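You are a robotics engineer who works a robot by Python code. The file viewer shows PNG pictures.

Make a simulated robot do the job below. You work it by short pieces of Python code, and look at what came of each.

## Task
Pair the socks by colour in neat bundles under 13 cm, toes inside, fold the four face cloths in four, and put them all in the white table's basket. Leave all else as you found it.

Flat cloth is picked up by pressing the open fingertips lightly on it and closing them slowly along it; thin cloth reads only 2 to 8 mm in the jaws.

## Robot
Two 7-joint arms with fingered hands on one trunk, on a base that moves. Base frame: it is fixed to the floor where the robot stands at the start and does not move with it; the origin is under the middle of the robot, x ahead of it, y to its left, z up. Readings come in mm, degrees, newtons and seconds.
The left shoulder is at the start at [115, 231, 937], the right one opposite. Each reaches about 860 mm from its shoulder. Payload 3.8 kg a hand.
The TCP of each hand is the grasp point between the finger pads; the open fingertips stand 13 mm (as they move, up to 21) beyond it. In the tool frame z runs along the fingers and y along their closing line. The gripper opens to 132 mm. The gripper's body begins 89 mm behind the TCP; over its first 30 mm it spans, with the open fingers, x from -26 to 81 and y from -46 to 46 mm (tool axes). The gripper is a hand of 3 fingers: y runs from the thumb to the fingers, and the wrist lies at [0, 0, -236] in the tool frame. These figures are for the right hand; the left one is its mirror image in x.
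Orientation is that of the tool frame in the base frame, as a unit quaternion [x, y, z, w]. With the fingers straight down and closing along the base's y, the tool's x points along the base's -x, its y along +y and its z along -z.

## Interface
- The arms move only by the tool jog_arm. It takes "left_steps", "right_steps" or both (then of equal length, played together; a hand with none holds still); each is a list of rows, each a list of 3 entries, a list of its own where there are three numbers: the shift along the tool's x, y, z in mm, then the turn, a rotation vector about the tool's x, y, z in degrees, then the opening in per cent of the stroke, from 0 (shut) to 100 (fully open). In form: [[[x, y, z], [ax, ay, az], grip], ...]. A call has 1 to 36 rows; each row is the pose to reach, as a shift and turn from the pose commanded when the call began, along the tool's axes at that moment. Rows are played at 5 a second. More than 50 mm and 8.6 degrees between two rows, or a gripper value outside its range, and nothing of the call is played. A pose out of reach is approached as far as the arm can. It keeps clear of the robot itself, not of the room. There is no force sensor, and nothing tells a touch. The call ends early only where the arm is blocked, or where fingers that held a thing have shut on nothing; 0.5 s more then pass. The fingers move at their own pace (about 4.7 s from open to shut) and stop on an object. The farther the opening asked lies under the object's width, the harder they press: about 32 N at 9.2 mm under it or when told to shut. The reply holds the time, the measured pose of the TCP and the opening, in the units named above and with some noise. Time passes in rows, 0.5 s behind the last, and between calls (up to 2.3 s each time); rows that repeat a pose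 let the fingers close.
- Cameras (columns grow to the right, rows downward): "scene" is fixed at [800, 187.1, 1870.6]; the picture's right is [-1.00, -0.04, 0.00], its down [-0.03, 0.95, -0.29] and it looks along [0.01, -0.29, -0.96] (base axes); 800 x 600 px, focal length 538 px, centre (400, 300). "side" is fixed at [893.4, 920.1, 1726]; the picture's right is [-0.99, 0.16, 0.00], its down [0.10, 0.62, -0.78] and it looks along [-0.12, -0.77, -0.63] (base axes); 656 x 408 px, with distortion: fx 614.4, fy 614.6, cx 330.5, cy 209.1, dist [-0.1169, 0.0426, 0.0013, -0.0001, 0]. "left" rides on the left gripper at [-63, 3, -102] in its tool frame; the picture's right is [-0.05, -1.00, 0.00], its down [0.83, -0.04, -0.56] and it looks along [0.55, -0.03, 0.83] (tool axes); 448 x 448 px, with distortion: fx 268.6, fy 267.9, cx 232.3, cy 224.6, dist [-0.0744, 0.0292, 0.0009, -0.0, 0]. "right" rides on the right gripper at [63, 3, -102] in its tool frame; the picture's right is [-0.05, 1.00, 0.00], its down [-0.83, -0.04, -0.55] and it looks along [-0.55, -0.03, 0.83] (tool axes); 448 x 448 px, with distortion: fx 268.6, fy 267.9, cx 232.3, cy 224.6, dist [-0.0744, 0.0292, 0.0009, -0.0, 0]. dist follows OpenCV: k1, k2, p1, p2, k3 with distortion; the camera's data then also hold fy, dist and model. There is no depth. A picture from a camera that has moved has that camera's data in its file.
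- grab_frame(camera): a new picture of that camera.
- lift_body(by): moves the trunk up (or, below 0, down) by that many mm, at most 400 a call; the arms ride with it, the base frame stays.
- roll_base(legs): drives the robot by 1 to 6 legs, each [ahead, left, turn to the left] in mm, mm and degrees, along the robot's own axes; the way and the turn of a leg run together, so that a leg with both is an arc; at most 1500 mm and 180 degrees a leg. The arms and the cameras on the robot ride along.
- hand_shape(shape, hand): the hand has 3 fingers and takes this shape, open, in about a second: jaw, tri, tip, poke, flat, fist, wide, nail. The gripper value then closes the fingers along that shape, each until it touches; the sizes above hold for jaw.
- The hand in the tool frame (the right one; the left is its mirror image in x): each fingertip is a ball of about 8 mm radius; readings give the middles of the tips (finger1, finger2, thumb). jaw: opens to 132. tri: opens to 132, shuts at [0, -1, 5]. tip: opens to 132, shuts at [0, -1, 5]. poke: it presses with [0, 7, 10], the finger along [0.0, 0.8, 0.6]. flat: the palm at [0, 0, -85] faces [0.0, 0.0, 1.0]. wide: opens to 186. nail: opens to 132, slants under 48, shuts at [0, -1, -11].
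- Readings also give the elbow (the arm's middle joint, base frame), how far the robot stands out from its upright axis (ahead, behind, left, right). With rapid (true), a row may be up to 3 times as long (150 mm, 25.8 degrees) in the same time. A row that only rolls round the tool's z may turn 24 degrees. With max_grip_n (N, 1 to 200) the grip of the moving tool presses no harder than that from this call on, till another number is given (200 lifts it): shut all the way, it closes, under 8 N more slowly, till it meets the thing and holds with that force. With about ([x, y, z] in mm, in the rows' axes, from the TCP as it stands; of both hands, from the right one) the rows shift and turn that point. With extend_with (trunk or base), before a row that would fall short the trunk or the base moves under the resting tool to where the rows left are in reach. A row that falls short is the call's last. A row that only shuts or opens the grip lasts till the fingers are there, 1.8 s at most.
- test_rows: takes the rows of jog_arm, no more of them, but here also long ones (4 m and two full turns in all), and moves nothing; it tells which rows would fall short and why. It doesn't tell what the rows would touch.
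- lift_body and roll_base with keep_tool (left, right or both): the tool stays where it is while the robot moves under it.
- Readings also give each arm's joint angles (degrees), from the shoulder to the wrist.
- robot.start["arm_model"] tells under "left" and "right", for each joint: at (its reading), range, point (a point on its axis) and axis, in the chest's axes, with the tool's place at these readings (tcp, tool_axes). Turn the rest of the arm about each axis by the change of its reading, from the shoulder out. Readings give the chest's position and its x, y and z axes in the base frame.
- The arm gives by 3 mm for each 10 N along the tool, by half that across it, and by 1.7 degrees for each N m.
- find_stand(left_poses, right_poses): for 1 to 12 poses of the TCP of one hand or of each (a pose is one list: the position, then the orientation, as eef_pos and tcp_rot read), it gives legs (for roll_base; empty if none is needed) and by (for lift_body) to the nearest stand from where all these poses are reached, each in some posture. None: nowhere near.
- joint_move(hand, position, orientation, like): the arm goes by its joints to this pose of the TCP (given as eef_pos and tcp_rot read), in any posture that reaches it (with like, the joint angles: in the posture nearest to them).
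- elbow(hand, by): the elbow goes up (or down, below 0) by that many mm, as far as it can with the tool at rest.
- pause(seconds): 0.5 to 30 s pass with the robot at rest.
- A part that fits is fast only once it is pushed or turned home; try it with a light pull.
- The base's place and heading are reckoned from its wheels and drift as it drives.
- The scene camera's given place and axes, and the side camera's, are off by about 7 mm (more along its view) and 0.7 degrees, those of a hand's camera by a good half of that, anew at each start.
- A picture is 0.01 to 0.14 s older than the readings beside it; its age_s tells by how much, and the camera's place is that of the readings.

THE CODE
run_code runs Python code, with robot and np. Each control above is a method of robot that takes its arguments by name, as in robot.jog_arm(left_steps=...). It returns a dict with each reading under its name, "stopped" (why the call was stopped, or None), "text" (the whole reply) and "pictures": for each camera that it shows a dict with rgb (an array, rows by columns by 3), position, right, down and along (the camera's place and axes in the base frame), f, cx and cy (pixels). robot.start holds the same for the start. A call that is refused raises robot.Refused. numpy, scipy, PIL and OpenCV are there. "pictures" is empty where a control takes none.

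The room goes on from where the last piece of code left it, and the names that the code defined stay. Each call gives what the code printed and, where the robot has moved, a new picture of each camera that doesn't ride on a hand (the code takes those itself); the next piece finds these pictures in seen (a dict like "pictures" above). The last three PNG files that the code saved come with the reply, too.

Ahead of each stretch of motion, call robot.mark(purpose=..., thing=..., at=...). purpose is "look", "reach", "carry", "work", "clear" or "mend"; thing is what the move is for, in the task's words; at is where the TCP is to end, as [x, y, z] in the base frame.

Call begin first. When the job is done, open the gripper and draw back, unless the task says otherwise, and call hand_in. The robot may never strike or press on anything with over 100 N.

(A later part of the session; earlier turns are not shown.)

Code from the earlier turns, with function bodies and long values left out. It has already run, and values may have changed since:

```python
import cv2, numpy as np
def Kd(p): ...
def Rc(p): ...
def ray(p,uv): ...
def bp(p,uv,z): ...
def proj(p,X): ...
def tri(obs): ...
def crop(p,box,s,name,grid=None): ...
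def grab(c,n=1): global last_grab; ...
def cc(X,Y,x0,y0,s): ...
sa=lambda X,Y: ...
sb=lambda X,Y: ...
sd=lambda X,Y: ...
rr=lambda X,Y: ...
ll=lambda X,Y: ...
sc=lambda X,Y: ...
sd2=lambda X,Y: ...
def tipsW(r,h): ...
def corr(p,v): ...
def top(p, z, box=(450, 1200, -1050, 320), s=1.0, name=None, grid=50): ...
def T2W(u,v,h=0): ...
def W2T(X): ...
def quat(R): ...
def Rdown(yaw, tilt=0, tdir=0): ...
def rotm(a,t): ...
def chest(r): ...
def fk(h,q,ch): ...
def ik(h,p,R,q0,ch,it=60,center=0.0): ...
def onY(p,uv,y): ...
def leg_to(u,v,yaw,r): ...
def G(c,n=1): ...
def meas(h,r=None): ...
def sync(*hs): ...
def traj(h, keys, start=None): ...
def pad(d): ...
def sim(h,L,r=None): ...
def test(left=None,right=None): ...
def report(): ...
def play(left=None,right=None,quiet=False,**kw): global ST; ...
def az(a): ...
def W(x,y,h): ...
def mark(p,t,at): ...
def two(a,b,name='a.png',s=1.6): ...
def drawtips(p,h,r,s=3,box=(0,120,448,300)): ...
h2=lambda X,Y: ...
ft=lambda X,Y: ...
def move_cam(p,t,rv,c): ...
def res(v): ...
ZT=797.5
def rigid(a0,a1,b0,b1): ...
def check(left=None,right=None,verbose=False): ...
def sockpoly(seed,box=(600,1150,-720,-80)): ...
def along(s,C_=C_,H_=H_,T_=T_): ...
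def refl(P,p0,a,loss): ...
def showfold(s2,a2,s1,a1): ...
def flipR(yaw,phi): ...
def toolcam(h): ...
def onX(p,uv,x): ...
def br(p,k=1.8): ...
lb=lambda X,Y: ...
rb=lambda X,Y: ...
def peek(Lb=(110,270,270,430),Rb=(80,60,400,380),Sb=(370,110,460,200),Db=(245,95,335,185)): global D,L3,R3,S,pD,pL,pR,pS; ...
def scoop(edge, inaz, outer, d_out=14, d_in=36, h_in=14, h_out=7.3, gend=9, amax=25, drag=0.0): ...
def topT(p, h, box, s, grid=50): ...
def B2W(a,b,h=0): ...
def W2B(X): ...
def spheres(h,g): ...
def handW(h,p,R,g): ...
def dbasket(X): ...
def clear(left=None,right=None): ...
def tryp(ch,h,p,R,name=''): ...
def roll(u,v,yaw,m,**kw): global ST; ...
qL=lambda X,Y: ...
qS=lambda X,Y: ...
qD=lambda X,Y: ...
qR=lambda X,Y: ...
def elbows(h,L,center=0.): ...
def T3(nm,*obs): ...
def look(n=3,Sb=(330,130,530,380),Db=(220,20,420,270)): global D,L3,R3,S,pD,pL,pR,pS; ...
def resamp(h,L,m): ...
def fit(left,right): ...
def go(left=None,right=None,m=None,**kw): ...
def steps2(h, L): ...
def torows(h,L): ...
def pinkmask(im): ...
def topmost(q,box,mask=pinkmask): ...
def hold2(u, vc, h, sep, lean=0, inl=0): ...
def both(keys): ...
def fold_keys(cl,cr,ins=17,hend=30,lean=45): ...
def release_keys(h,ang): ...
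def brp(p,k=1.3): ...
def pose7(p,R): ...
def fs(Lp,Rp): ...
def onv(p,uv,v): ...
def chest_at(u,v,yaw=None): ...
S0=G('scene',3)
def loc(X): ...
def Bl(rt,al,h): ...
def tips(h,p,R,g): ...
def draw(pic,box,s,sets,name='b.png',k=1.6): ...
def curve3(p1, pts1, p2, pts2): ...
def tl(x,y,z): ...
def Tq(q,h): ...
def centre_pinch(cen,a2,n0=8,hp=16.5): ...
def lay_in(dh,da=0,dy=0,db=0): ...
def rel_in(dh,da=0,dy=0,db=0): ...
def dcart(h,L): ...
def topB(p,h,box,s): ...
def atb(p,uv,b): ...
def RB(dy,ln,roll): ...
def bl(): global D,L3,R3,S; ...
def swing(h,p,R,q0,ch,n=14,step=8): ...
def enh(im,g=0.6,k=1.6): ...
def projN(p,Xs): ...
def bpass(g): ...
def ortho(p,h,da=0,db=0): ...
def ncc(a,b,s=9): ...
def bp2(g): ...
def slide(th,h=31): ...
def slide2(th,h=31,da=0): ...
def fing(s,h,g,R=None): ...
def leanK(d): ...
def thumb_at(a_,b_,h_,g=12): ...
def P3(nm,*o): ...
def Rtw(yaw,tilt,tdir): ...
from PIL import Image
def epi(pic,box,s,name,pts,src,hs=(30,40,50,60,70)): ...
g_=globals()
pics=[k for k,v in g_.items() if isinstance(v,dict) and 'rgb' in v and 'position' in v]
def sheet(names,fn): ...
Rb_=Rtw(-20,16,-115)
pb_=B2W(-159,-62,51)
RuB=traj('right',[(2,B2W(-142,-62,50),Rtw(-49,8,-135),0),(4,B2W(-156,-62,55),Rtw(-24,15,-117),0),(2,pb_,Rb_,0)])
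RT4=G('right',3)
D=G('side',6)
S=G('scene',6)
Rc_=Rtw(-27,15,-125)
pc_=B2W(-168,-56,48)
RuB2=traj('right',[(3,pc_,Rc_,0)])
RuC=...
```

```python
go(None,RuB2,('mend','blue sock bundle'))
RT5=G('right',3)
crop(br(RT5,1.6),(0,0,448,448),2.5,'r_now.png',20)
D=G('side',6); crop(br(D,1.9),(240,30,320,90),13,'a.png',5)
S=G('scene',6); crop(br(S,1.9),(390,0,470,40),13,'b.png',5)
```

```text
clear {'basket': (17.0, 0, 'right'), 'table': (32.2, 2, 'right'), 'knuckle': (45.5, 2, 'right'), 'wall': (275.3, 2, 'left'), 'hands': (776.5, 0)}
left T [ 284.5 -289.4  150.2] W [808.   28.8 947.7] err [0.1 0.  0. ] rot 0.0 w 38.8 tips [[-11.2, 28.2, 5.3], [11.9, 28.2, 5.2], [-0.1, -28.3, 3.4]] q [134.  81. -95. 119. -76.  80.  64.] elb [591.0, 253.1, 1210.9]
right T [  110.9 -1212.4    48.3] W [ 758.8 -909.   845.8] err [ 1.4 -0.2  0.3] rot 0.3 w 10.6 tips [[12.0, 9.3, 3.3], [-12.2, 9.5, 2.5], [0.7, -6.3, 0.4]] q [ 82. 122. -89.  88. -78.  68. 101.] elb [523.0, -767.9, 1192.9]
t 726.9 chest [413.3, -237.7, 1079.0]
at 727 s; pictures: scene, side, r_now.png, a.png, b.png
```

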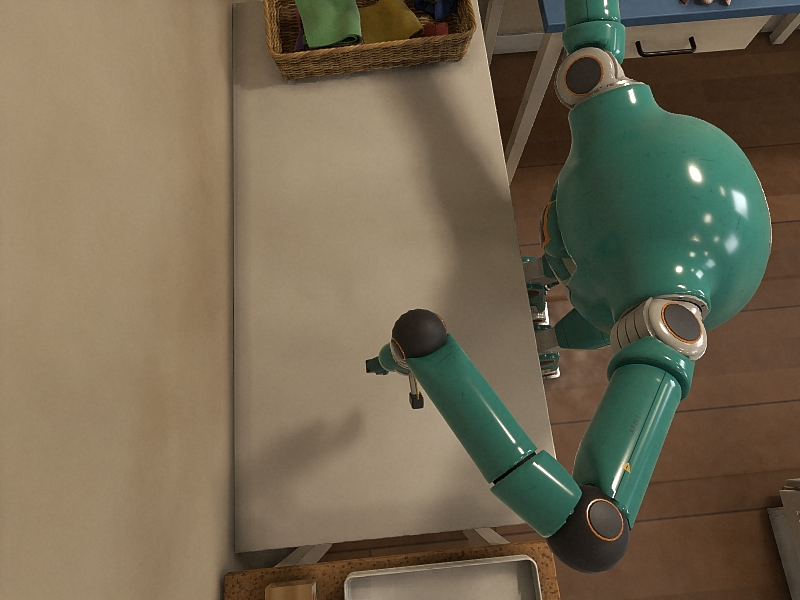

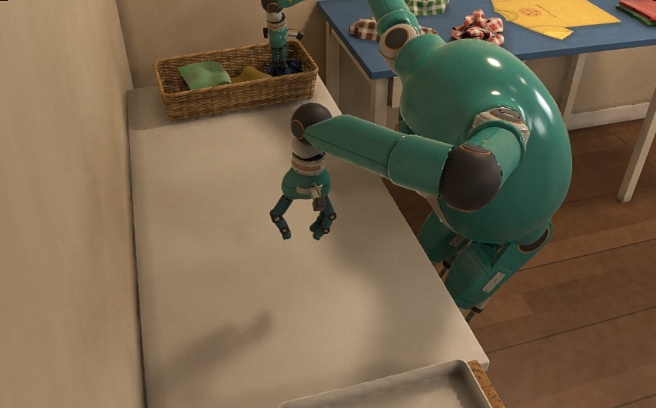

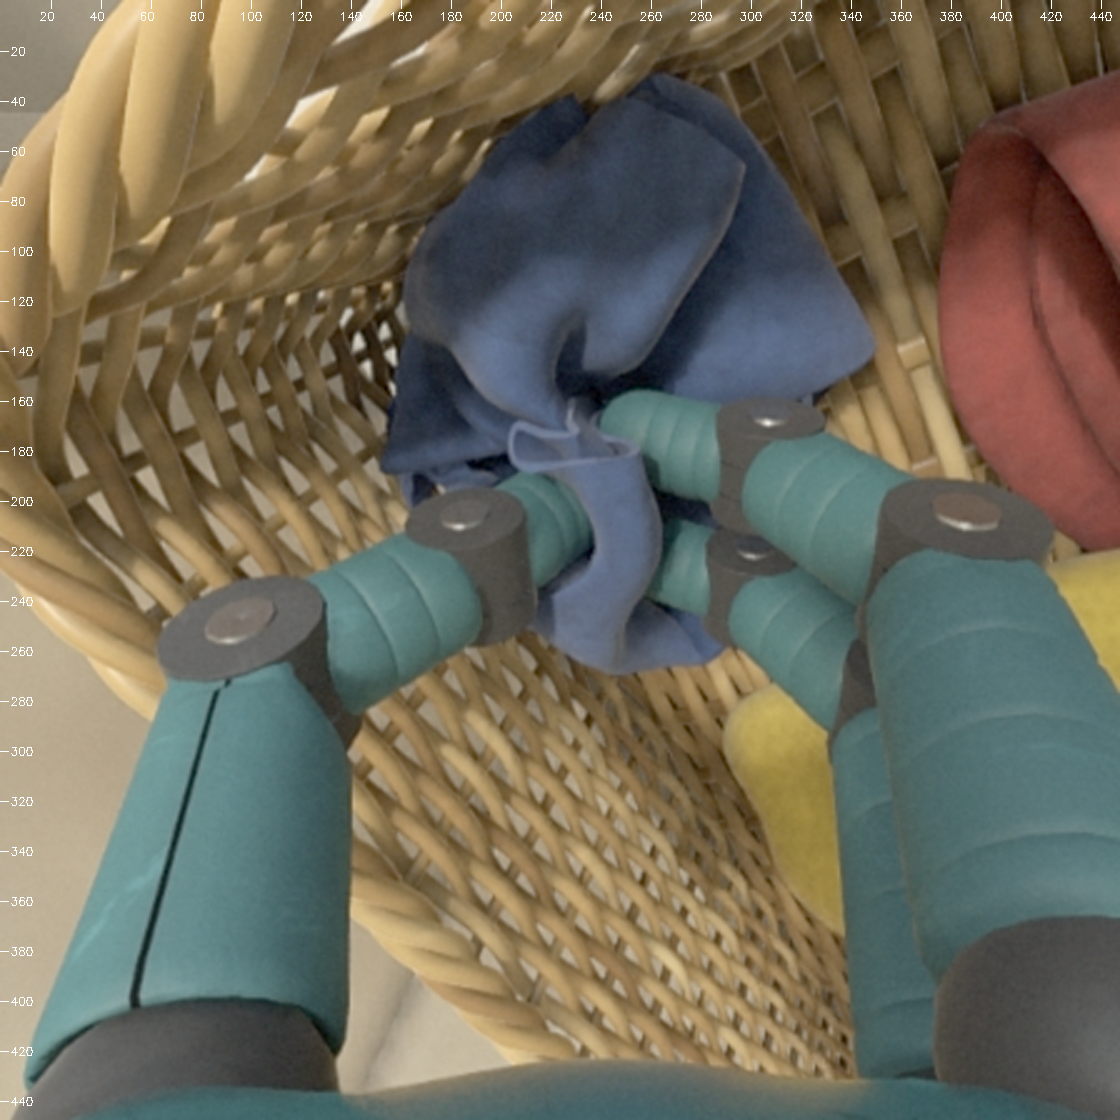

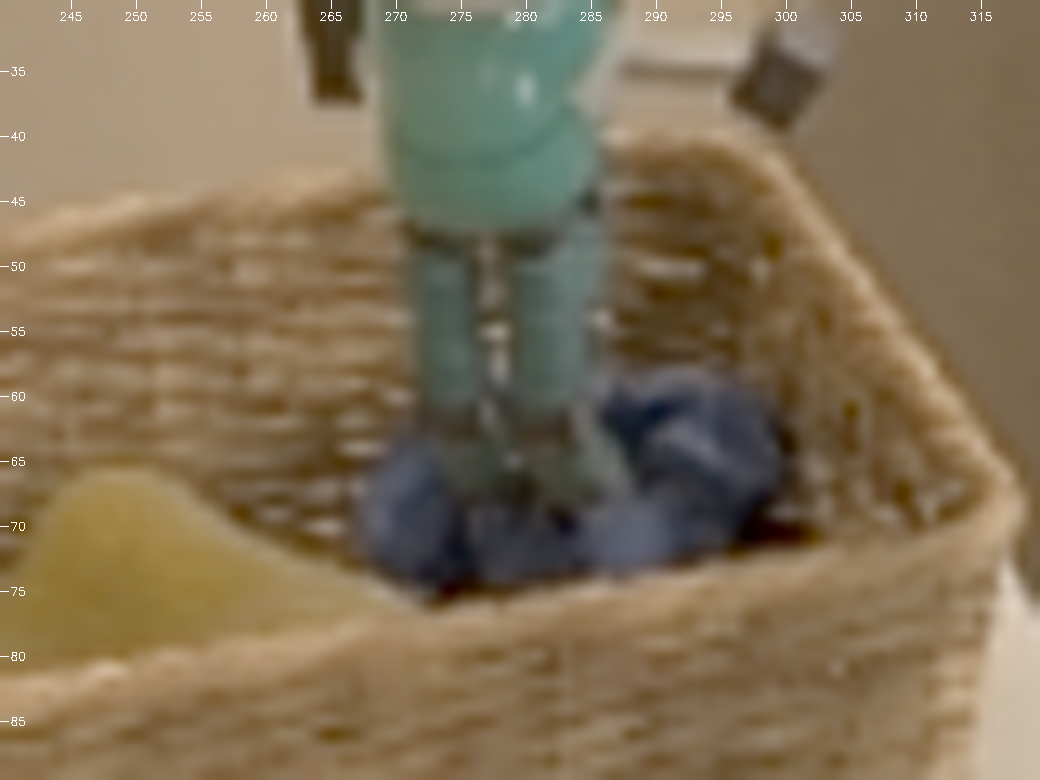

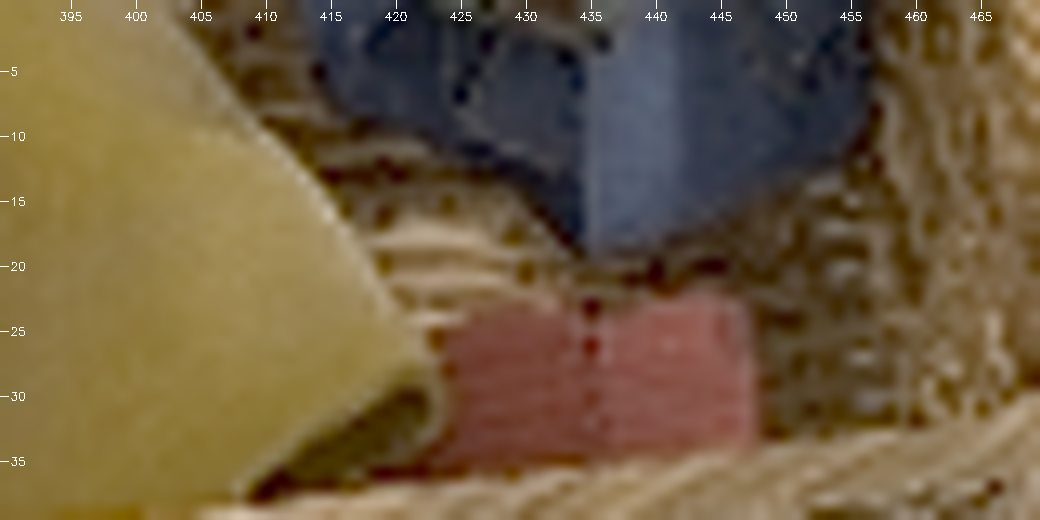

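```python
RuC=traj('right',[(5,pc_+np.array([0,0,0.5]),Rc_,26),(3,B2W(-165,-51,86),Rc_,32),(7,B2W(-150,-34,205),Rtw(-30,0,0),66)],start=(pc_,Rc_,6))
go(None,RuC,('clear','blue sock bundle'))
RT6=G('right',8)
crop(br(RT6,1.4),(0,0,448,448),2.5,'r_now.png',20)
D=G('side',10); crop(br(D,1.9),(240,30,320,90),13,'a.png',5)
S=G('scene',10); crop(br(S,1.9),(390,0,470,40),13,'b.png',5)
```

```text
clear {'basket': (15.5, 4, 'right'), 'table': (29.9, 4, 'right'), 'knuckle': (43.8, 4, 'right'), 'wall': (275.3, 14, 'left'), 'hands': (773.2, 7)}
left T [ 284.4 -289.4  150.2] W [807.9  28.8 947.7] err [0. 0. 0.] rot 0.0 w 38.8 tips [[-11.2, 28.2, 5.3], [11.9, 28.2, 5.2], [-0.1, -28.3, 3.4]] q [134.  81. -95. 119. -76.  80.  64.] elb [591.0, 253.1, 1210.9]
right T [  127.2 -1189.5   205.2] W [ 771.9 -884.2 1002.7] err [ 0.7 -0.2  0.2] rot 0.4 w 65.2 tips [[11.8, 40.1, 5.2], [-12.1, 39.6, 6.4], [0.4, -41.4, 5.2]] q [ 90. 127. -71.  75. -66.  94.  91.] elb [499.0, -762.9, 1207.1]
t 731.0 chest [413.2, -237.8, 1078.4]
at 731 s; pictures: scene, side, r_now.png, a.png, b.png
```

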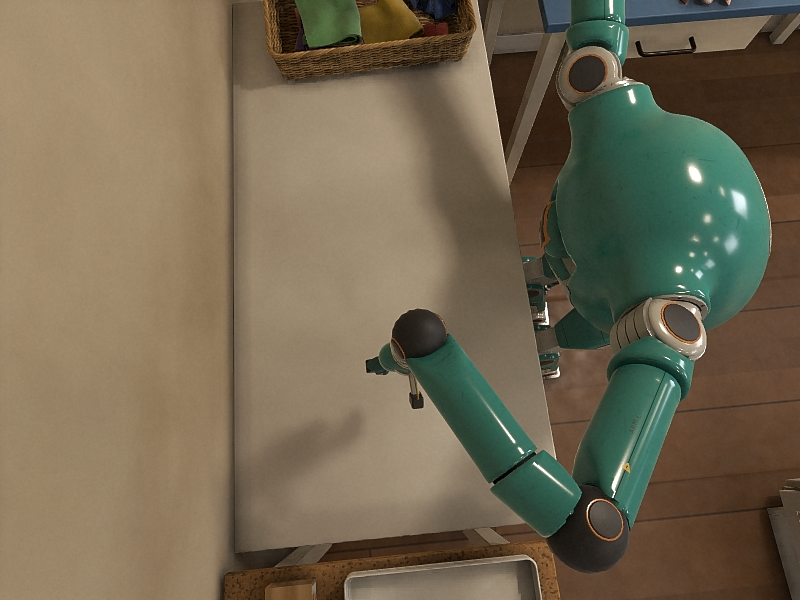

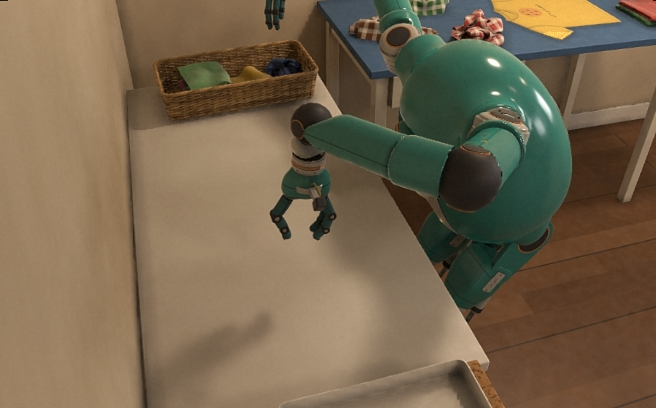

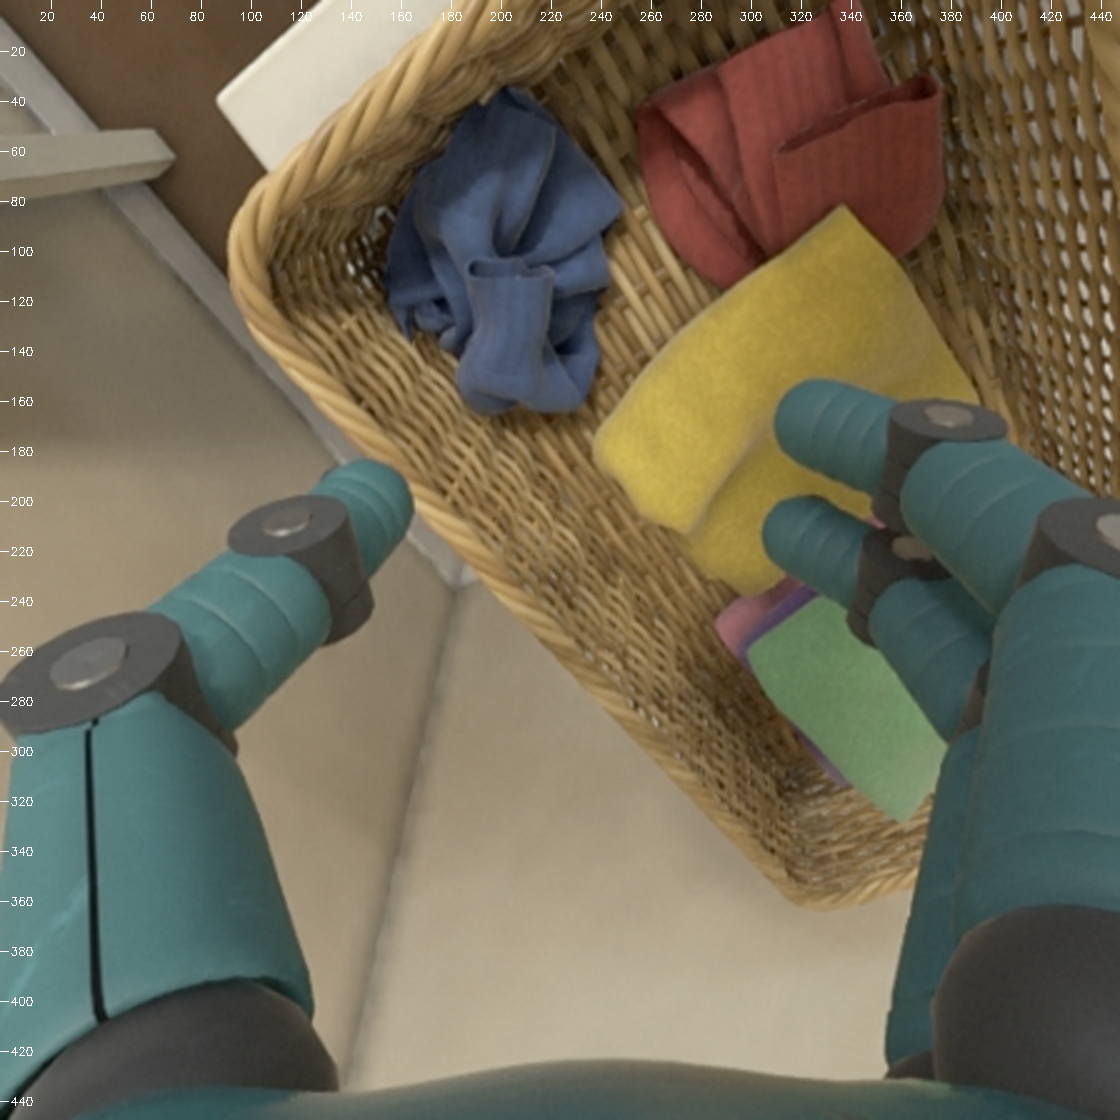

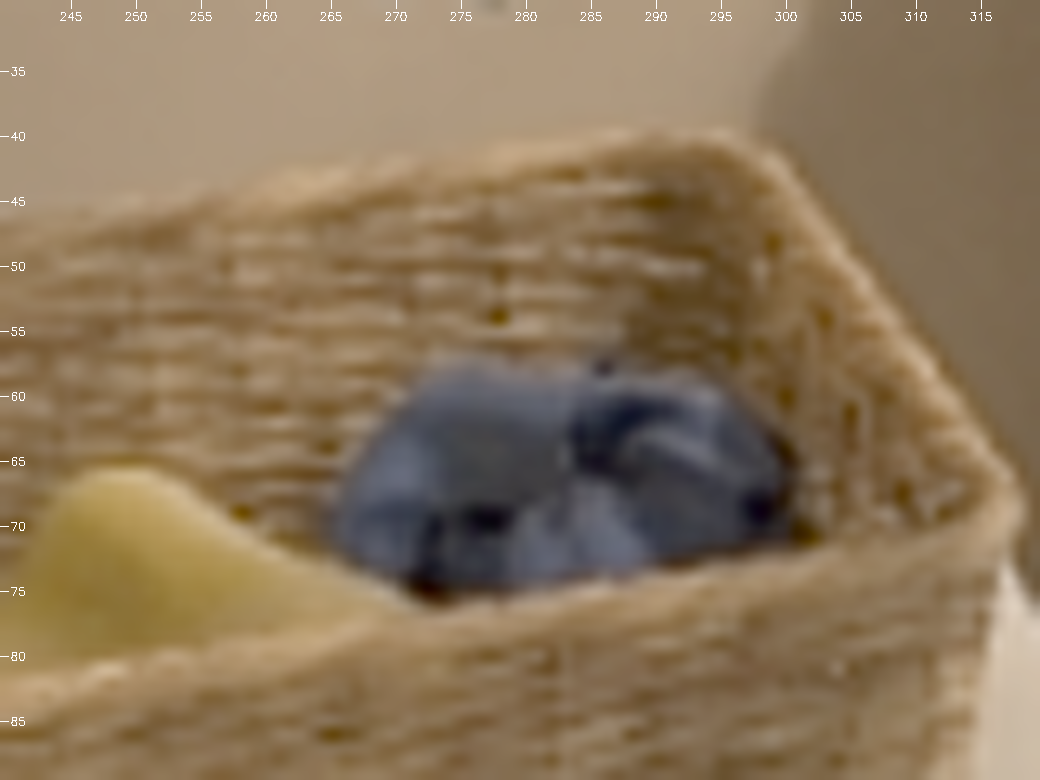

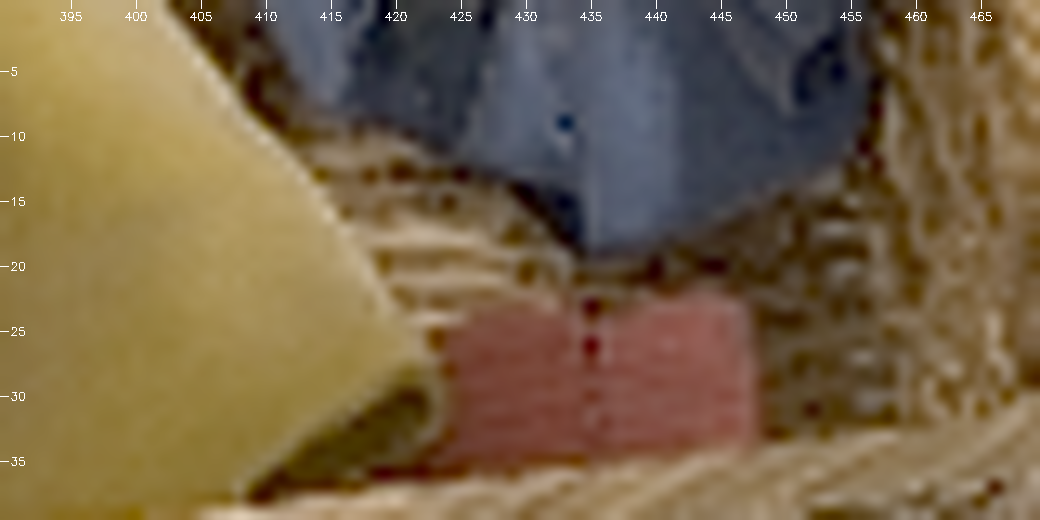

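```python
crop(enh(RT6['rgb'].astype(float),0.65,1.7),(140,25,270,180),7.5,'c.png',10)
for nm,uv in (('back-left',(204,35)),('bl2',(210,37)),('back',(188,47)),('front-left',(248,83)),('front',(243,111)),('near',(156,98)),('near2',(155,117)),('tip',(163,135)),('loop L',(232,162)),('loopL2',(239,140)),('loop mid',(212,163)),('loop R',(193,166)),('loop R2',(183,154))):
    print(nm,[W2B(bp(RT6,uv,ZT+h)).round().tolist() for h in (15,25,35,45,55)])
P3('loopL',(RT6,(232,162)),(D,(264.7,69.5)))
P3('back-left',(RT6,(204,35)),(D,(301,68)))
P3('back-left S',(RT6,(204,35)),(S,(456,9)))
P3('front-left S',(RT6,(248,83)),(S,(434,19.5)))
epi(D,(252,48,308,82),20,'a.png',[(204,35),(232,162),(212,163),(193,166),(183,154),(188,104),(220,107)],RT6,hs=(20,30,40,50,60,70))
```

```text
back-left [[-222.0, -20.0, 15.0], [-221.0, -19.0, 25.0], [-220.0, -19.0, 35.0], [-219.0, -18.0, 45.0], [-219.0, -18.0, 55.0]]
bl2 [[-217.0, -16.0, 15.0], [-217.0, -16.0, 25.0], [-216.0, -15.0, 35.0], [-216.0, -15.0, 45.0], [-215.0, -14.0, 55.0]]
back [[-222.0, -38.0, 15.0], [-221.0, -37.0, 25.0], [-221.0, -36.0, 35.0], [-220.0, -34.0, 45.0], [-219.0, -33.0, 55.0]]
front-left [[-165.0, -7.0, 15.0], [-166.0, -7.0, 25.0], [-167.0, -7.0, 35.0], [-169.0, -7.0, 45.0], [-170.0, -7.0, 55.0]]
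front [[-145.0, -26.0, 15.0], [-147.0, -25.0, 25.0], [-149.0, -24.0, 35.0], [-151.0, -23.0, 45.0], [-153.0, -23.0, 55.0]]
near [[-205.0, -93.0, 15.0], [-205.0, -90.0, 25.0], [-205.0, -87.0, 35.0], [-204.0, -84.0, 45.0], [-204.0, -81.0, 55.0]]
near2 [[-191.0, -106.0, 15.0], [-192.0, -103.0, 25.0], [-192.0, -99.0, 35.0], [-192.0, -96.0, 45.0], [-192.0, -92.0, 55.0]]
tip [[-172.0, -112.0, 15.0], [-173.0, -108.0, 25.0], [-174.0, -104.0, 35.0], [-175.0, -101.0, 45.0], [-176.0, -97.0, 55.0]]
loop L [[-104.0, -66.0, 15.0], [-108.0, -64.0, 25.0], [-111.0, -62.0, 35.0], [-114.0, -60.0, 45.0], [-117.0, -58.0, 55.0]]
loopL2 [[-121.0, -46.0, 15.0], [-124.0, -44.0, 25.0], [-127.0, -43.0, 35.0], [-130.0, -41.0, 45.0], [-132.0, -40.0, 55.0]]
loop mid [[-116.0, -86.0, 15.0], [-119.0, -83.0, 25.0], [-122.0, -80.0, 35.0], [-125.0, -78.0, 45.0], [-127.0, -75.0, 55.0]]
loop R [[-125.0, -106.0, 15.0], [-128.0, -103.0, 25.0], [-130.0, -99.0, 35.0], [-133.0, -96.0, 45.0], [-135.0, -93.0, 55.0]]
loop R2 [[-143.0, -107.0, 15.0], [-145.0, -103.0, 25.0], [-147.0, -100.0, 35.0], [-149.0, -96.0, 45.0], [-151.0, -93.0, 55.0]]
loopL [-110.  -62.   35.] [1.1, 1.1]
back-left [-219.  -18.   44.] [0.6, 0.6]
back-left S [-219.  -19.   27.] [1.6, 1.6]
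front-left S [-163.   -8.   13.] [1.5, 1.5]
at 731 s; pictures: c.png, a.png
```

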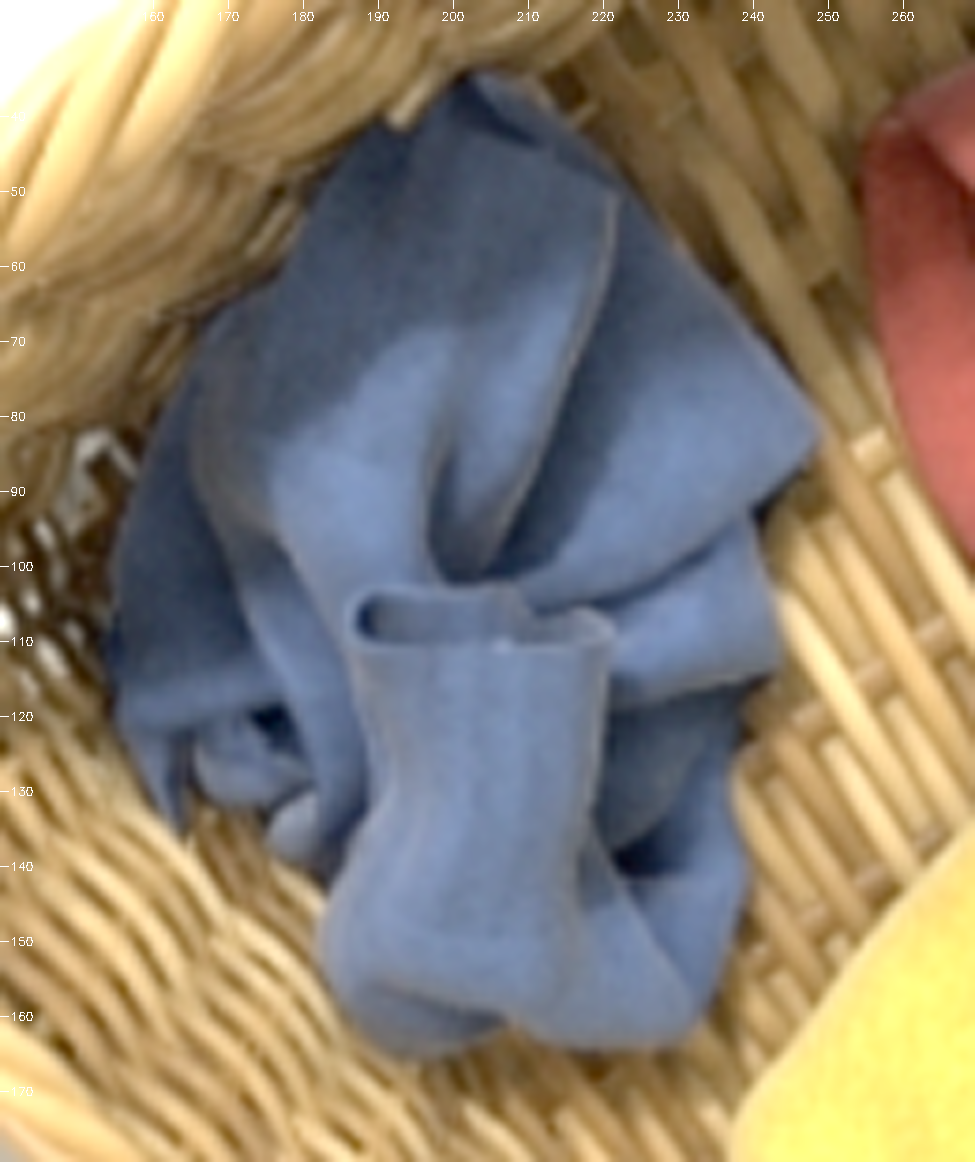

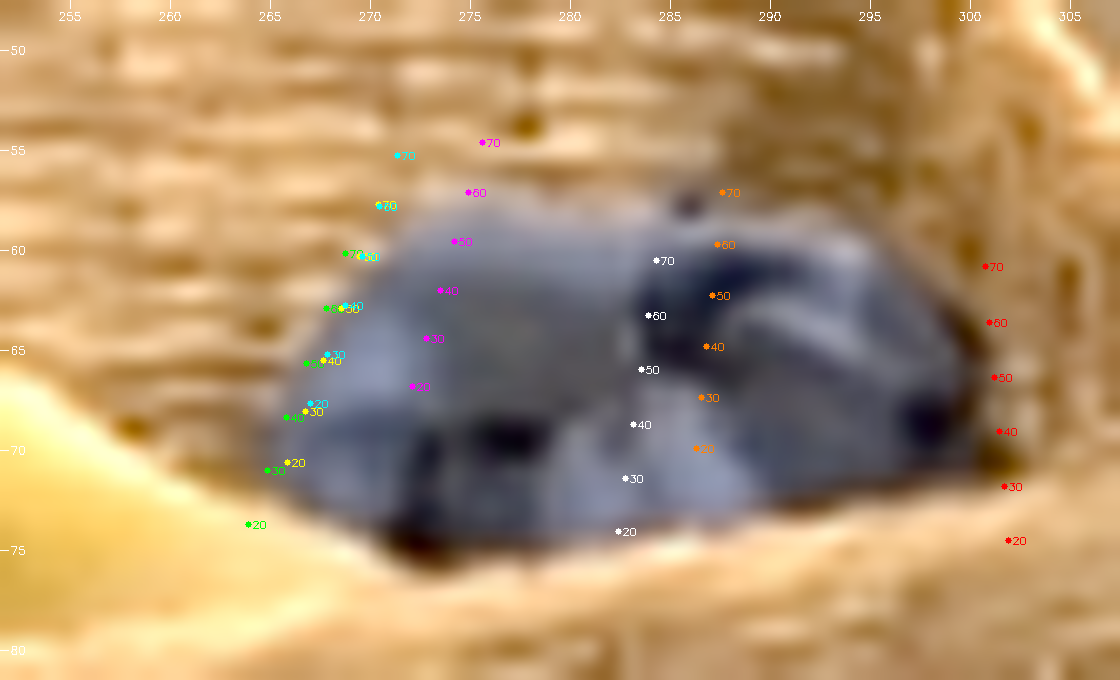

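```python
RT6=G('right',24)
X0=B2W(-168,-98,22)
ims=[]
for n in ('RT6','RT2','RT3','RT4','RT5','RF20','RF18','RF17','RF14','RF12','RF6','RF4'):
    p=g_[n]; q=np.array(proj(p,X0)).ravel(); d=np.linalg.norm(p['position']-X0); r=int(268*42/d)
    im=np.pad(enh(p['rgb'].astype(float),0.65,2.0),((200,200),(200,200),(0,0)))
    x,y=int(q[0])+200,int(q[1])+200
    c=np.ascontiguousarray(cv2.resize(im[y-r:y+r,x-r:x+r],(500,500),interpolation=cv2.INTER_CUBIC)); cv2.putText(c,n,(5,490),0,.7,(255,255,255),2); ims.append(c)
Image.fromarray(np.vstack([np.hstack(ims[0:3]),np.hstack(ims[3:6])])).save('a.png')
Image.fromarray(np.vstack([np.hstack(ims[6:9]),np.hstack(ims[9:12])])).save('b.png')
print(pics)
```

```text
['S', 'D', 'L0', 'L1', 'S0', 'L2', 'R2', 'pp', 'L3', 'R3', 'D0', 'Rb1', 'Lg', 'R4', 'Lold', 'La', 'Rold', 'Lp1', 'Lp2', 'Rp2', 'Rb2', 'Ly', 'Ly2', 'RY0', 'LY0', 'SY0', 'DY0', 'RY1', 'RY2', 'RY3', 'RF0', 'RF1', 'RF2', 'RF3', 'RF4', 'RF5', 'RF6', 'RF7', 'RF8', 'RF9', 'RF10', 'RF11', 'RF12', 'RF13', 'RF14', 'RF15', 'RF16', 'RF17', 'RF18', 'RF19', 'RF20', 'RT1', 'RT2']
at 731 s; pictures: a.png, b.png
```

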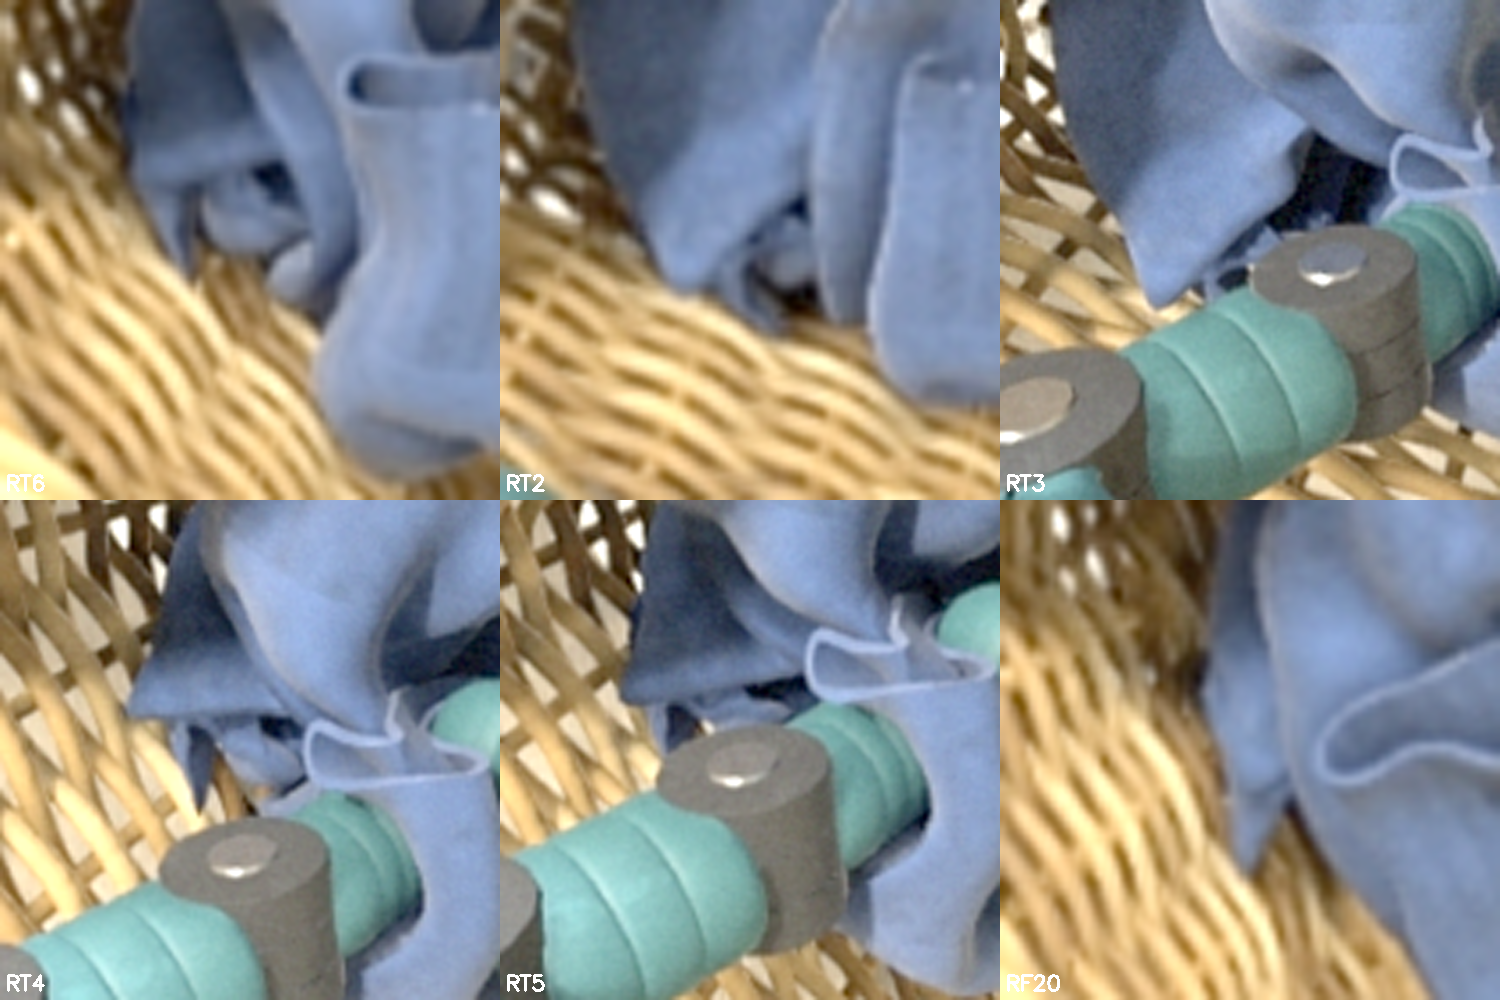

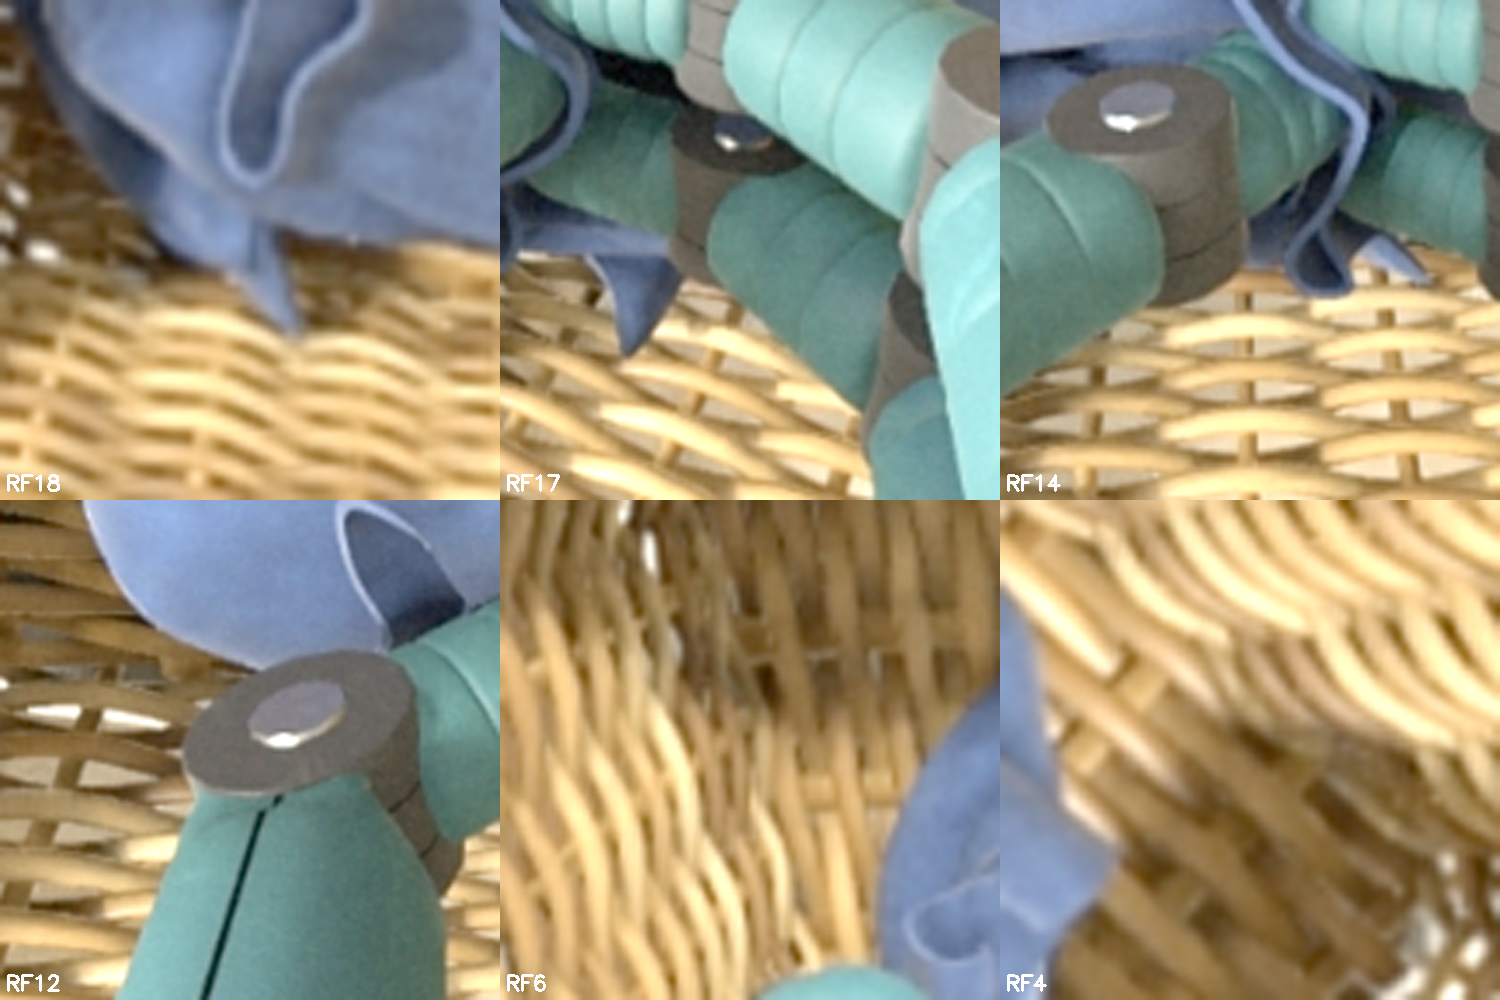

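```python
import linecache,os,re
ks=[k for k in linecache.cache if k.startswith('code')]
print(len(ks),ks[:3],ks[-3:])
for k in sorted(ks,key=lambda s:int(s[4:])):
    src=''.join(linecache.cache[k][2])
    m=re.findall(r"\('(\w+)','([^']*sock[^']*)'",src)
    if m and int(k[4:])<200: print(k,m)
print(sorted(os.listdir('.'))[:200])
```

```text
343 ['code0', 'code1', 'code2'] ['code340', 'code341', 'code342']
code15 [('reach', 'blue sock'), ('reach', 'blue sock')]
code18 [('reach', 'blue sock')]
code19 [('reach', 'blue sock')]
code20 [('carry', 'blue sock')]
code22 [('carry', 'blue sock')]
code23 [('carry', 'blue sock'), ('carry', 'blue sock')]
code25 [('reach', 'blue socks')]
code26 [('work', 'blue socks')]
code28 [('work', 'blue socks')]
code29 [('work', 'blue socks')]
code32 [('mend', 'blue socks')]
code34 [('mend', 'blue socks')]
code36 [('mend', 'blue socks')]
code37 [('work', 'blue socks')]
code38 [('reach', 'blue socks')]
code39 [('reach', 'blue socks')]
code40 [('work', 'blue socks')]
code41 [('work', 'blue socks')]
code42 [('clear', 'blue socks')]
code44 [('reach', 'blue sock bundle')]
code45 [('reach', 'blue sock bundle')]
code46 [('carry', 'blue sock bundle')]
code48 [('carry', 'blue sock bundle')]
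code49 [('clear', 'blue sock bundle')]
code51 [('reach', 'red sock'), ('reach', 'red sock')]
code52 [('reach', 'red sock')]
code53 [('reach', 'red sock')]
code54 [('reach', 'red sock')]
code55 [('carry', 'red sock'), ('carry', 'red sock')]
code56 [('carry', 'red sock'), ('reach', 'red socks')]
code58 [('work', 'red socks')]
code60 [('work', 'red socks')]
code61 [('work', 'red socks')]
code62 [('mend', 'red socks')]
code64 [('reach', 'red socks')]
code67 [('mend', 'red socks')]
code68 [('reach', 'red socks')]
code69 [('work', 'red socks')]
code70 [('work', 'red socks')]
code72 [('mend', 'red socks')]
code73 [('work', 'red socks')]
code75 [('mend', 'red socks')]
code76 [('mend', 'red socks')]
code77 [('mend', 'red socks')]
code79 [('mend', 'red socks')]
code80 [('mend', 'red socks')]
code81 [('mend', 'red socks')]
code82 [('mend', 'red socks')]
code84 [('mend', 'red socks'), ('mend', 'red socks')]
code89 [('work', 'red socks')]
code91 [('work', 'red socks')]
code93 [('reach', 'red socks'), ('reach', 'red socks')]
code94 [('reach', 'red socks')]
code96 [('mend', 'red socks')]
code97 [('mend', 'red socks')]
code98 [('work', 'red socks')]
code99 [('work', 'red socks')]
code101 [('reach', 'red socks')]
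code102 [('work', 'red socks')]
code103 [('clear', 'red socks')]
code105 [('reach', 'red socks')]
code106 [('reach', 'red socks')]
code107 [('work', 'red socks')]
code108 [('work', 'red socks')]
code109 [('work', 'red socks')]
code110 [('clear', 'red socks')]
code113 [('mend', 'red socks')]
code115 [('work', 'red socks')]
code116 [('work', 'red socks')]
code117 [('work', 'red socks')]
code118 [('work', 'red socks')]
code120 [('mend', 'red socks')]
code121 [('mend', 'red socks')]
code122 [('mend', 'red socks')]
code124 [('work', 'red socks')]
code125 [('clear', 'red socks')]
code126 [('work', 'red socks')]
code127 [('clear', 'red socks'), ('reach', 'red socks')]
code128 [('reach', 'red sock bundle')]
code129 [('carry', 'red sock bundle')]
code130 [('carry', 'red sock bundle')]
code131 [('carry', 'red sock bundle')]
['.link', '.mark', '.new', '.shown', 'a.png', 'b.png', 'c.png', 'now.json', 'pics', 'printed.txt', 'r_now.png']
at 731 s; pictures: none, as the robot has not moved
```

```python
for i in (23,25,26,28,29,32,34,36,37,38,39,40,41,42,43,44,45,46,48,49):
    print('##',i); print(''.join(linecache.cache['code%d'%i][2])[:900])
sheet(['L0','L1','L2','R2','Rb1','Rb2'],'a.png')
crop(br(S0,1.3),(200,0,600,600),2,'b.png',20)
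```

```text
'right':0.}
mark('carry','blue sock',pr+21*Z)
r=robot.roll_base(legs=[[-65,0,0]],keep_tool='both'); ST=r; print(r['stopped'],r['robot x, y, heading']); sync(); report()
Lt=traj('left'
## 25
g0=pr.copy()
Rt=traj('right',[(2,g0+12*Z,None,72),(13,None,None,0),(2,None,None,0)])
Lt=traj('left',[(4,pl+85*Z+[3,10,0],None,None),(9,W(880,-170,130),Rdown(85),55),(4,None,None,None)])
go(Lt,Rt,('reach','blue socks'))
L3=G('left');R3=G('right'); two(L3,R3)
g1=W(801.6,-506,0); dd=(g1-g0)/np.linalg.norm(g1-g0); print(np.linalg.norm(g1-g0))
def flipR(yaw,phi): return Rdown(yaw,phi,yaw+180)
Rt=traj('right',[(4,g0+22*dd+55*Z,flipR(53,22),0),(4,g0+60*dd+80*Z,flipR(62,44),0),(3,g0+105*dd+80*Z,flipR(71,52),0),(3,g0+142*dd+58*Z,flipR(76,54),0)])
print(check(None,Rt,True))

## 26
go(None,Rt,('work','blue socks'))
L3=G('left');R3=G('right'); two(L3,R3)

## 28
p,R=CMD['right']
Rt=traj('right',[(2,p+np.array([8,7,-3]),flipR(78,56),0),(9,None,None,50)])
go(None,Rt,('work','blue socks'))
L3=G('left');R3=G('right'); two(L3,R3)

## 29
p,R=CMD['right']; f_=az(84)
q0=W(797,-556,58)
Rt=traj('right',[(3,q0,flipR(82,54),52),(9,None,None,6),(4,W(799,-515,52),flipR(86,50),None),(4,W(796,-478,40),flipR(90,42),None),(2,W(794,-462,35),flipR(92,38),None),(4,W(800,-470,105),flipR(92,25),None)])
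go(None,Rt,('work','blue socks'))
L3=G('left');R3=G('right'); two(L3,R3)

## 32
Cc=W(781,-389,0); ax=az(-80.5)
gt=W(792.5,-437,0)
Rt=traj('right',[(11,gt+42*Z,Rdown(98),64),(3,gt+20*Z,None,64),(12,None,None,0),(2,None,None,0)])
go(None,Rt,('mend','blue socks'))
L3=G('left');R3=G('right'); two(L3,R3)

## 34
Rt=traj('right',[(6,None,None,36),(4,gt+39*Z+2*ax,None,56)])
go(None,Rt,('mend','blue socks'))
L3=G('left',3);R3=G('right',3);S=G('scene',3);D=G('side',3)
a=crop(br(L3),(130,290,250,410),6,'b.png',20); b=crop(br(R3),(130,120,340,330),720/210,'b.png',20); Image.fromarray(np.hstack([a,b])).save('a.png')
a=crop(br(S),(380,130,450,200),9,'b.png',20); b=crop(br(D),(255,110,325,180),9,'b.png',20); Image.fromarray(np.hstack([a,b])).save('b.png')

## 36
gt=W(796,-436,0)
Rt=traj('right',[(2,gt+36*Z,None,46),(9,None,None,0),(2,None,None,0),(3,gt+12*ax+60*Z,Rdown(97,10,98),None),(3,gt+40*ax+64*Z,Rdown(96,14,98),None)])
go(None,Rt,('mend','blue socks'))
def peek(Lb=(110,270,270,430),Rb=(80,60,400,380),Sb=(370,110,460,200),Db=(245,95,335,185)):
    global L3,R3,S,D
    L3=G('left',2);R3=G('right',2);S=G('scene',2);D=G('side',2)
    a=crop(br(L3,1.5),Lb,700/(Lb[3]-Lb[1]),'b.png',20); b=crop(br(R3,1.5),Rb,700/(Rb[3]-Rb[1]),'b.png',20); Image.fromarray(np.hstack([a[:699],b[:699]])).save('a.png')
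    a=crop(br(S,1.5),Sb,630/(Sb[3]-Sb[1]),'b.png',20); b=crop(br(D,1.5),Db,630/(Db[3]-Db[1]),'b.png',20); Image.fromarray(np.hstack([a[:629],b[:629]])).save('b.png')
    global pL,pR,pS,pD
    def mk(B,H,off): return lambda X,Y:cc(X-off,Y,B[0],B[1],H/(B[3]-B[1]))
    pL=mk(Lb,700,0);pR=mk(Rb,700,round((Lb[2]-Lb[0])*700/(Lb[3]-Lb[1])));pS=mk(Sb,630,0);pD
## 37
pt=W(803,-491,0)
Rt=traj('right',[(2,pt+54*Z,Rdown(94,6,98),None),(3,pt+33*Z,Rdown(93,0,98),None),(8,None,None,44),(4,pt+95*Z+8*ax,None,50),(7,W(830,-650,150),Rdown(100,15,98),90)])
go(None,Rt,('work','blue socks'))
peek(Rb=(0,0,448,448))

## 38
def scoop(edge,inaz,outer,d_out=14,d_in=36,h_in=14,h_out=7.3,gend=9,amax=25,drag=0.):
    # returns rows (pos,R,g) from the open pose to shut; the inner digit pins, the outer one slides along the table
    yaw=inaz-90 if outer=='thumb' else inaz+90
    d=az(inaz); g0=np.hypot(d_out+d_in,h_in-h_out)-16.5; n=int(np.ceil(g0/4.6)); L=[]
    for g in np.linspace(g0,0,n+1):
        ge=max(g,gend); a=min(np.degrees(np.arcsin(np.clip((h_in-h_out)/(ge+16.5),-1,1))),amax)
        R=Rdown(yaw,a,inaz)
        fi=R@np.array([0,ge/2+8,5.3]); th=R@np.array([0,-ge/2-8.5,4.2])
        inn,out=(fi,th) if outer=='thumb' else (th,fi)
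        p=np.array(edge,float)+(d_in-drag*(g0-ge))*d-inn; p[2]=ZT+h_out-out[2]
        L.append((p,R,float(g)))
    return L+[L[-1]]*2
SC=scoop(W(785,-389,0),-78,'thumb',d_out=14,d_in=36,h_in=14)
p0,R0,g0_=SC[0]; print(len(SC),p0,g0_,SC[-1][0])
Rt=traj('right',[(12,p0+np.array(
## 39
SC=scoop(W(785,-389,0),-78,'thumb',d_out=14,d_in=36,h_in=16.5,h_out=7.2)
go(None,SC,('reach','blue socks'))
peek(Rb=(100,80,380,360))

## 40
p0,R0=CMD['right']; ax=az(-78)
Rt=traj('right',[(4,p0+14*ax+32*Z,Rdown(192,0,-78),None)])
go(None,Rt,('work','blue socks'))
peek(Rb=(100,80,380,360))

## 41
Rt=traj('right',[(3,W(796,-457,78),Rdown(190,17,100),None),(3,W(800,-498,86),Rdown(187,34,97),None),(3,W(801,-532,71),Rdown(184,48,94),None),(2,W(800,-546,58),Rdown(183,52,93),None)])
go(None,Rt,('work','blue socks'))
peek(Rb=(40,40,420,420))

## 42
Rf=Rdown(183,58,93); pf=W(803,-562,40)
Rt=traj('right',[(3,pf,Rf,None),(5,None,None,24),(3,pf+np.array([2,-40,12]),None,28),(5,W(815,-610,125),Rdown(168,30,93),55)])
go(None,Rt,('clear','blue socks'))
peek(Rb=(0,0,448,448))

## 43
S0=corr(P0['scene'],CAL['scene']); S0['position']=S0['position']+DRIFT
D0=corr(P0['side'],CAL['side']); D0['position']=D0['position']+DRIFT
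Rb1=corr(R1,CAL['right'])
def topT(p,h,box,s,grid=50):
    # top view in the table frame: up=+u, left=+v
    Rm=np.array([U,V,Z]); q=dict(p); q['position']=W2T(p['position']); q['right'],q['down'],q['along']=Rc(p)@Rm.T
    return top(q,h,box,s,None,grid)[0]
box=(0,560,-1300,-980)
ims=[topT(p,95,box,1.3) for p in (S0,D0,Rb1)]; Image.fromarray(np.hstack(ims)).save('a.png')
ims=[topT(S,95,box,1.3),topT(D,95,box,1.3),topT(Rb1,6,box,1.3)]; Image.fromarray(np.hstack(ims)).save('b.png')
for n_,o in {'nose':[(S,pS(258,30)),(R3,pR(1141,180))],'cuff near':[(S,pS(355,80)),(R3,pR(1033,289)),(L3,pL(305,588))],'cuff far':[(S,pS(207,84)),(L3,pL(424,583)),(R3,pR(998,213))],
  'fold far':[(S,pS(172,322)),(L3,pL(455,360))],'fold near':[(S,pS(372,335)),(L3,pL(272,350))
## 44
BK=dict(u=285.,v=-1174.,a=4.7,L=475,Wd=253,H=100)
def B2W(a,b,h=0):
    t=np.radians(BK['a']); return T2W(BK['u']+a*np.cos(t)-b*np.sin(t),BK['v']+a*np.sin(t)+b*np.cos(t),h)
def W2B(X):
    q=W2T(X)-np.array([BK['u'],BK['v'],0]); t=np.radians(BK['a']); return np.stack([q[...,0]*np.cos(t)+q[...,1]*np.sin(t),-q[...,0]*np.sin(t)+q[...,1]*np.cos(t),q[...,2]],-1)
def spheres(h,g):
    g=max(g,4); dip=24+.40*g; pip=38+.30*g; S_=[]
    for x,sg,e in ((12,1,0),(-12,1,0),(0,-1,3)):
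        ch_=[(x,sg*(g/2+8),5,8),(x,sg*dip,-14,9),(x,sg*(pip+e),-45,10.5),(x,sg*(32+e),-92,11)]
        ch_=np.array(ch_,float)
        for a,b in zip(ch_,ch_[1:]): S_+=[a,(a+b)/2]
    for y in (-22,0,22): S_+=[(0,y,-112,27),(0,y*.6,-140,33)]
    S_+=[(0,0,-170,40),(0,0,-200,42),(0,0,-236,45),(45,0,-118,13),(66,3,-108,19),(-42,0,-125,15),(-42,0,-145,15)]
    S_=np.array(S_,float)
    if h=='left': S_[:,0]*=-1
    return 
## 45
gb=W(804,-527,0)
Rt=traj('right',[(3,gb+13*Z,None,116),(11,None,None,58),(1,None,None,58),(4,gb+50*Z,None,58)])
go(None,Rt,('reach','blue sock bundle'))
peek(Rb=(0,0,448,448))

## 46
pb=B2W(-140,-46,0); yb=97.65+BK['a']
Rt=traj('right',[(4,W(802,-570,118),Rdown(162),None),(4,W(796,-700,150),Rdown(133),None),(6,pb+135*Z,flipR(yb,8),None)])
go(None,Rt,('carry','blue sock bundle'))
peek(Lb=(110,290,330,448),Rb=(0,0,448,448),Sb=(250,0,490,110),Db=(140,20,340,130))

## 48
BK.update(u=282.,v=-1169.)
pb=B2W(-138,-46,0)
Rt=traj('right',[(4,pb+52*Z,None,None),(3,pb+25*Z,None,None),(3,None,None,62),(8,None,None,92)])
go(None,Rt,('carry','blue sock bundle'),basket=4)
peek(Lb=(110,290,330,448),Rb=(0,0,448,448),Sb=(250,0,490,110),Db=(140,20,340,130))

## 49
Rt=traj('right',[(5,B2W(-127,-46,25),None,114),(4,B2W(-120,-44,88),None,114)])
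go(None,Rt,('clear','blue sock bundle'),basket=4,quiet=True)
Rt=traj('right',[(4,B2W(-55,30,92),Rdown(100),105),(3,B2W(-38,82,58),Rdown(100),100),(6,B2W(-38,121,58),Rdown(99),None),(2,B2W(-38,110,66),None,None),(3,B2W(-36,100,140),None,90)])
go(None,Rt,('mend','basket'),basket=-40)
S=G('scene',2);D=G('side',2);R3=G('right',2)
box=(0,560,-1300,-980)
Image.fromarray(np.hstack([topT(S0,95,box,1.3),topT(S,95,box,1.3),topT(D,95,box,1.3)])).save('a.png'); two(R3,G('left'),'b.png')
at 731 s; pictures: a.png, b.png
```

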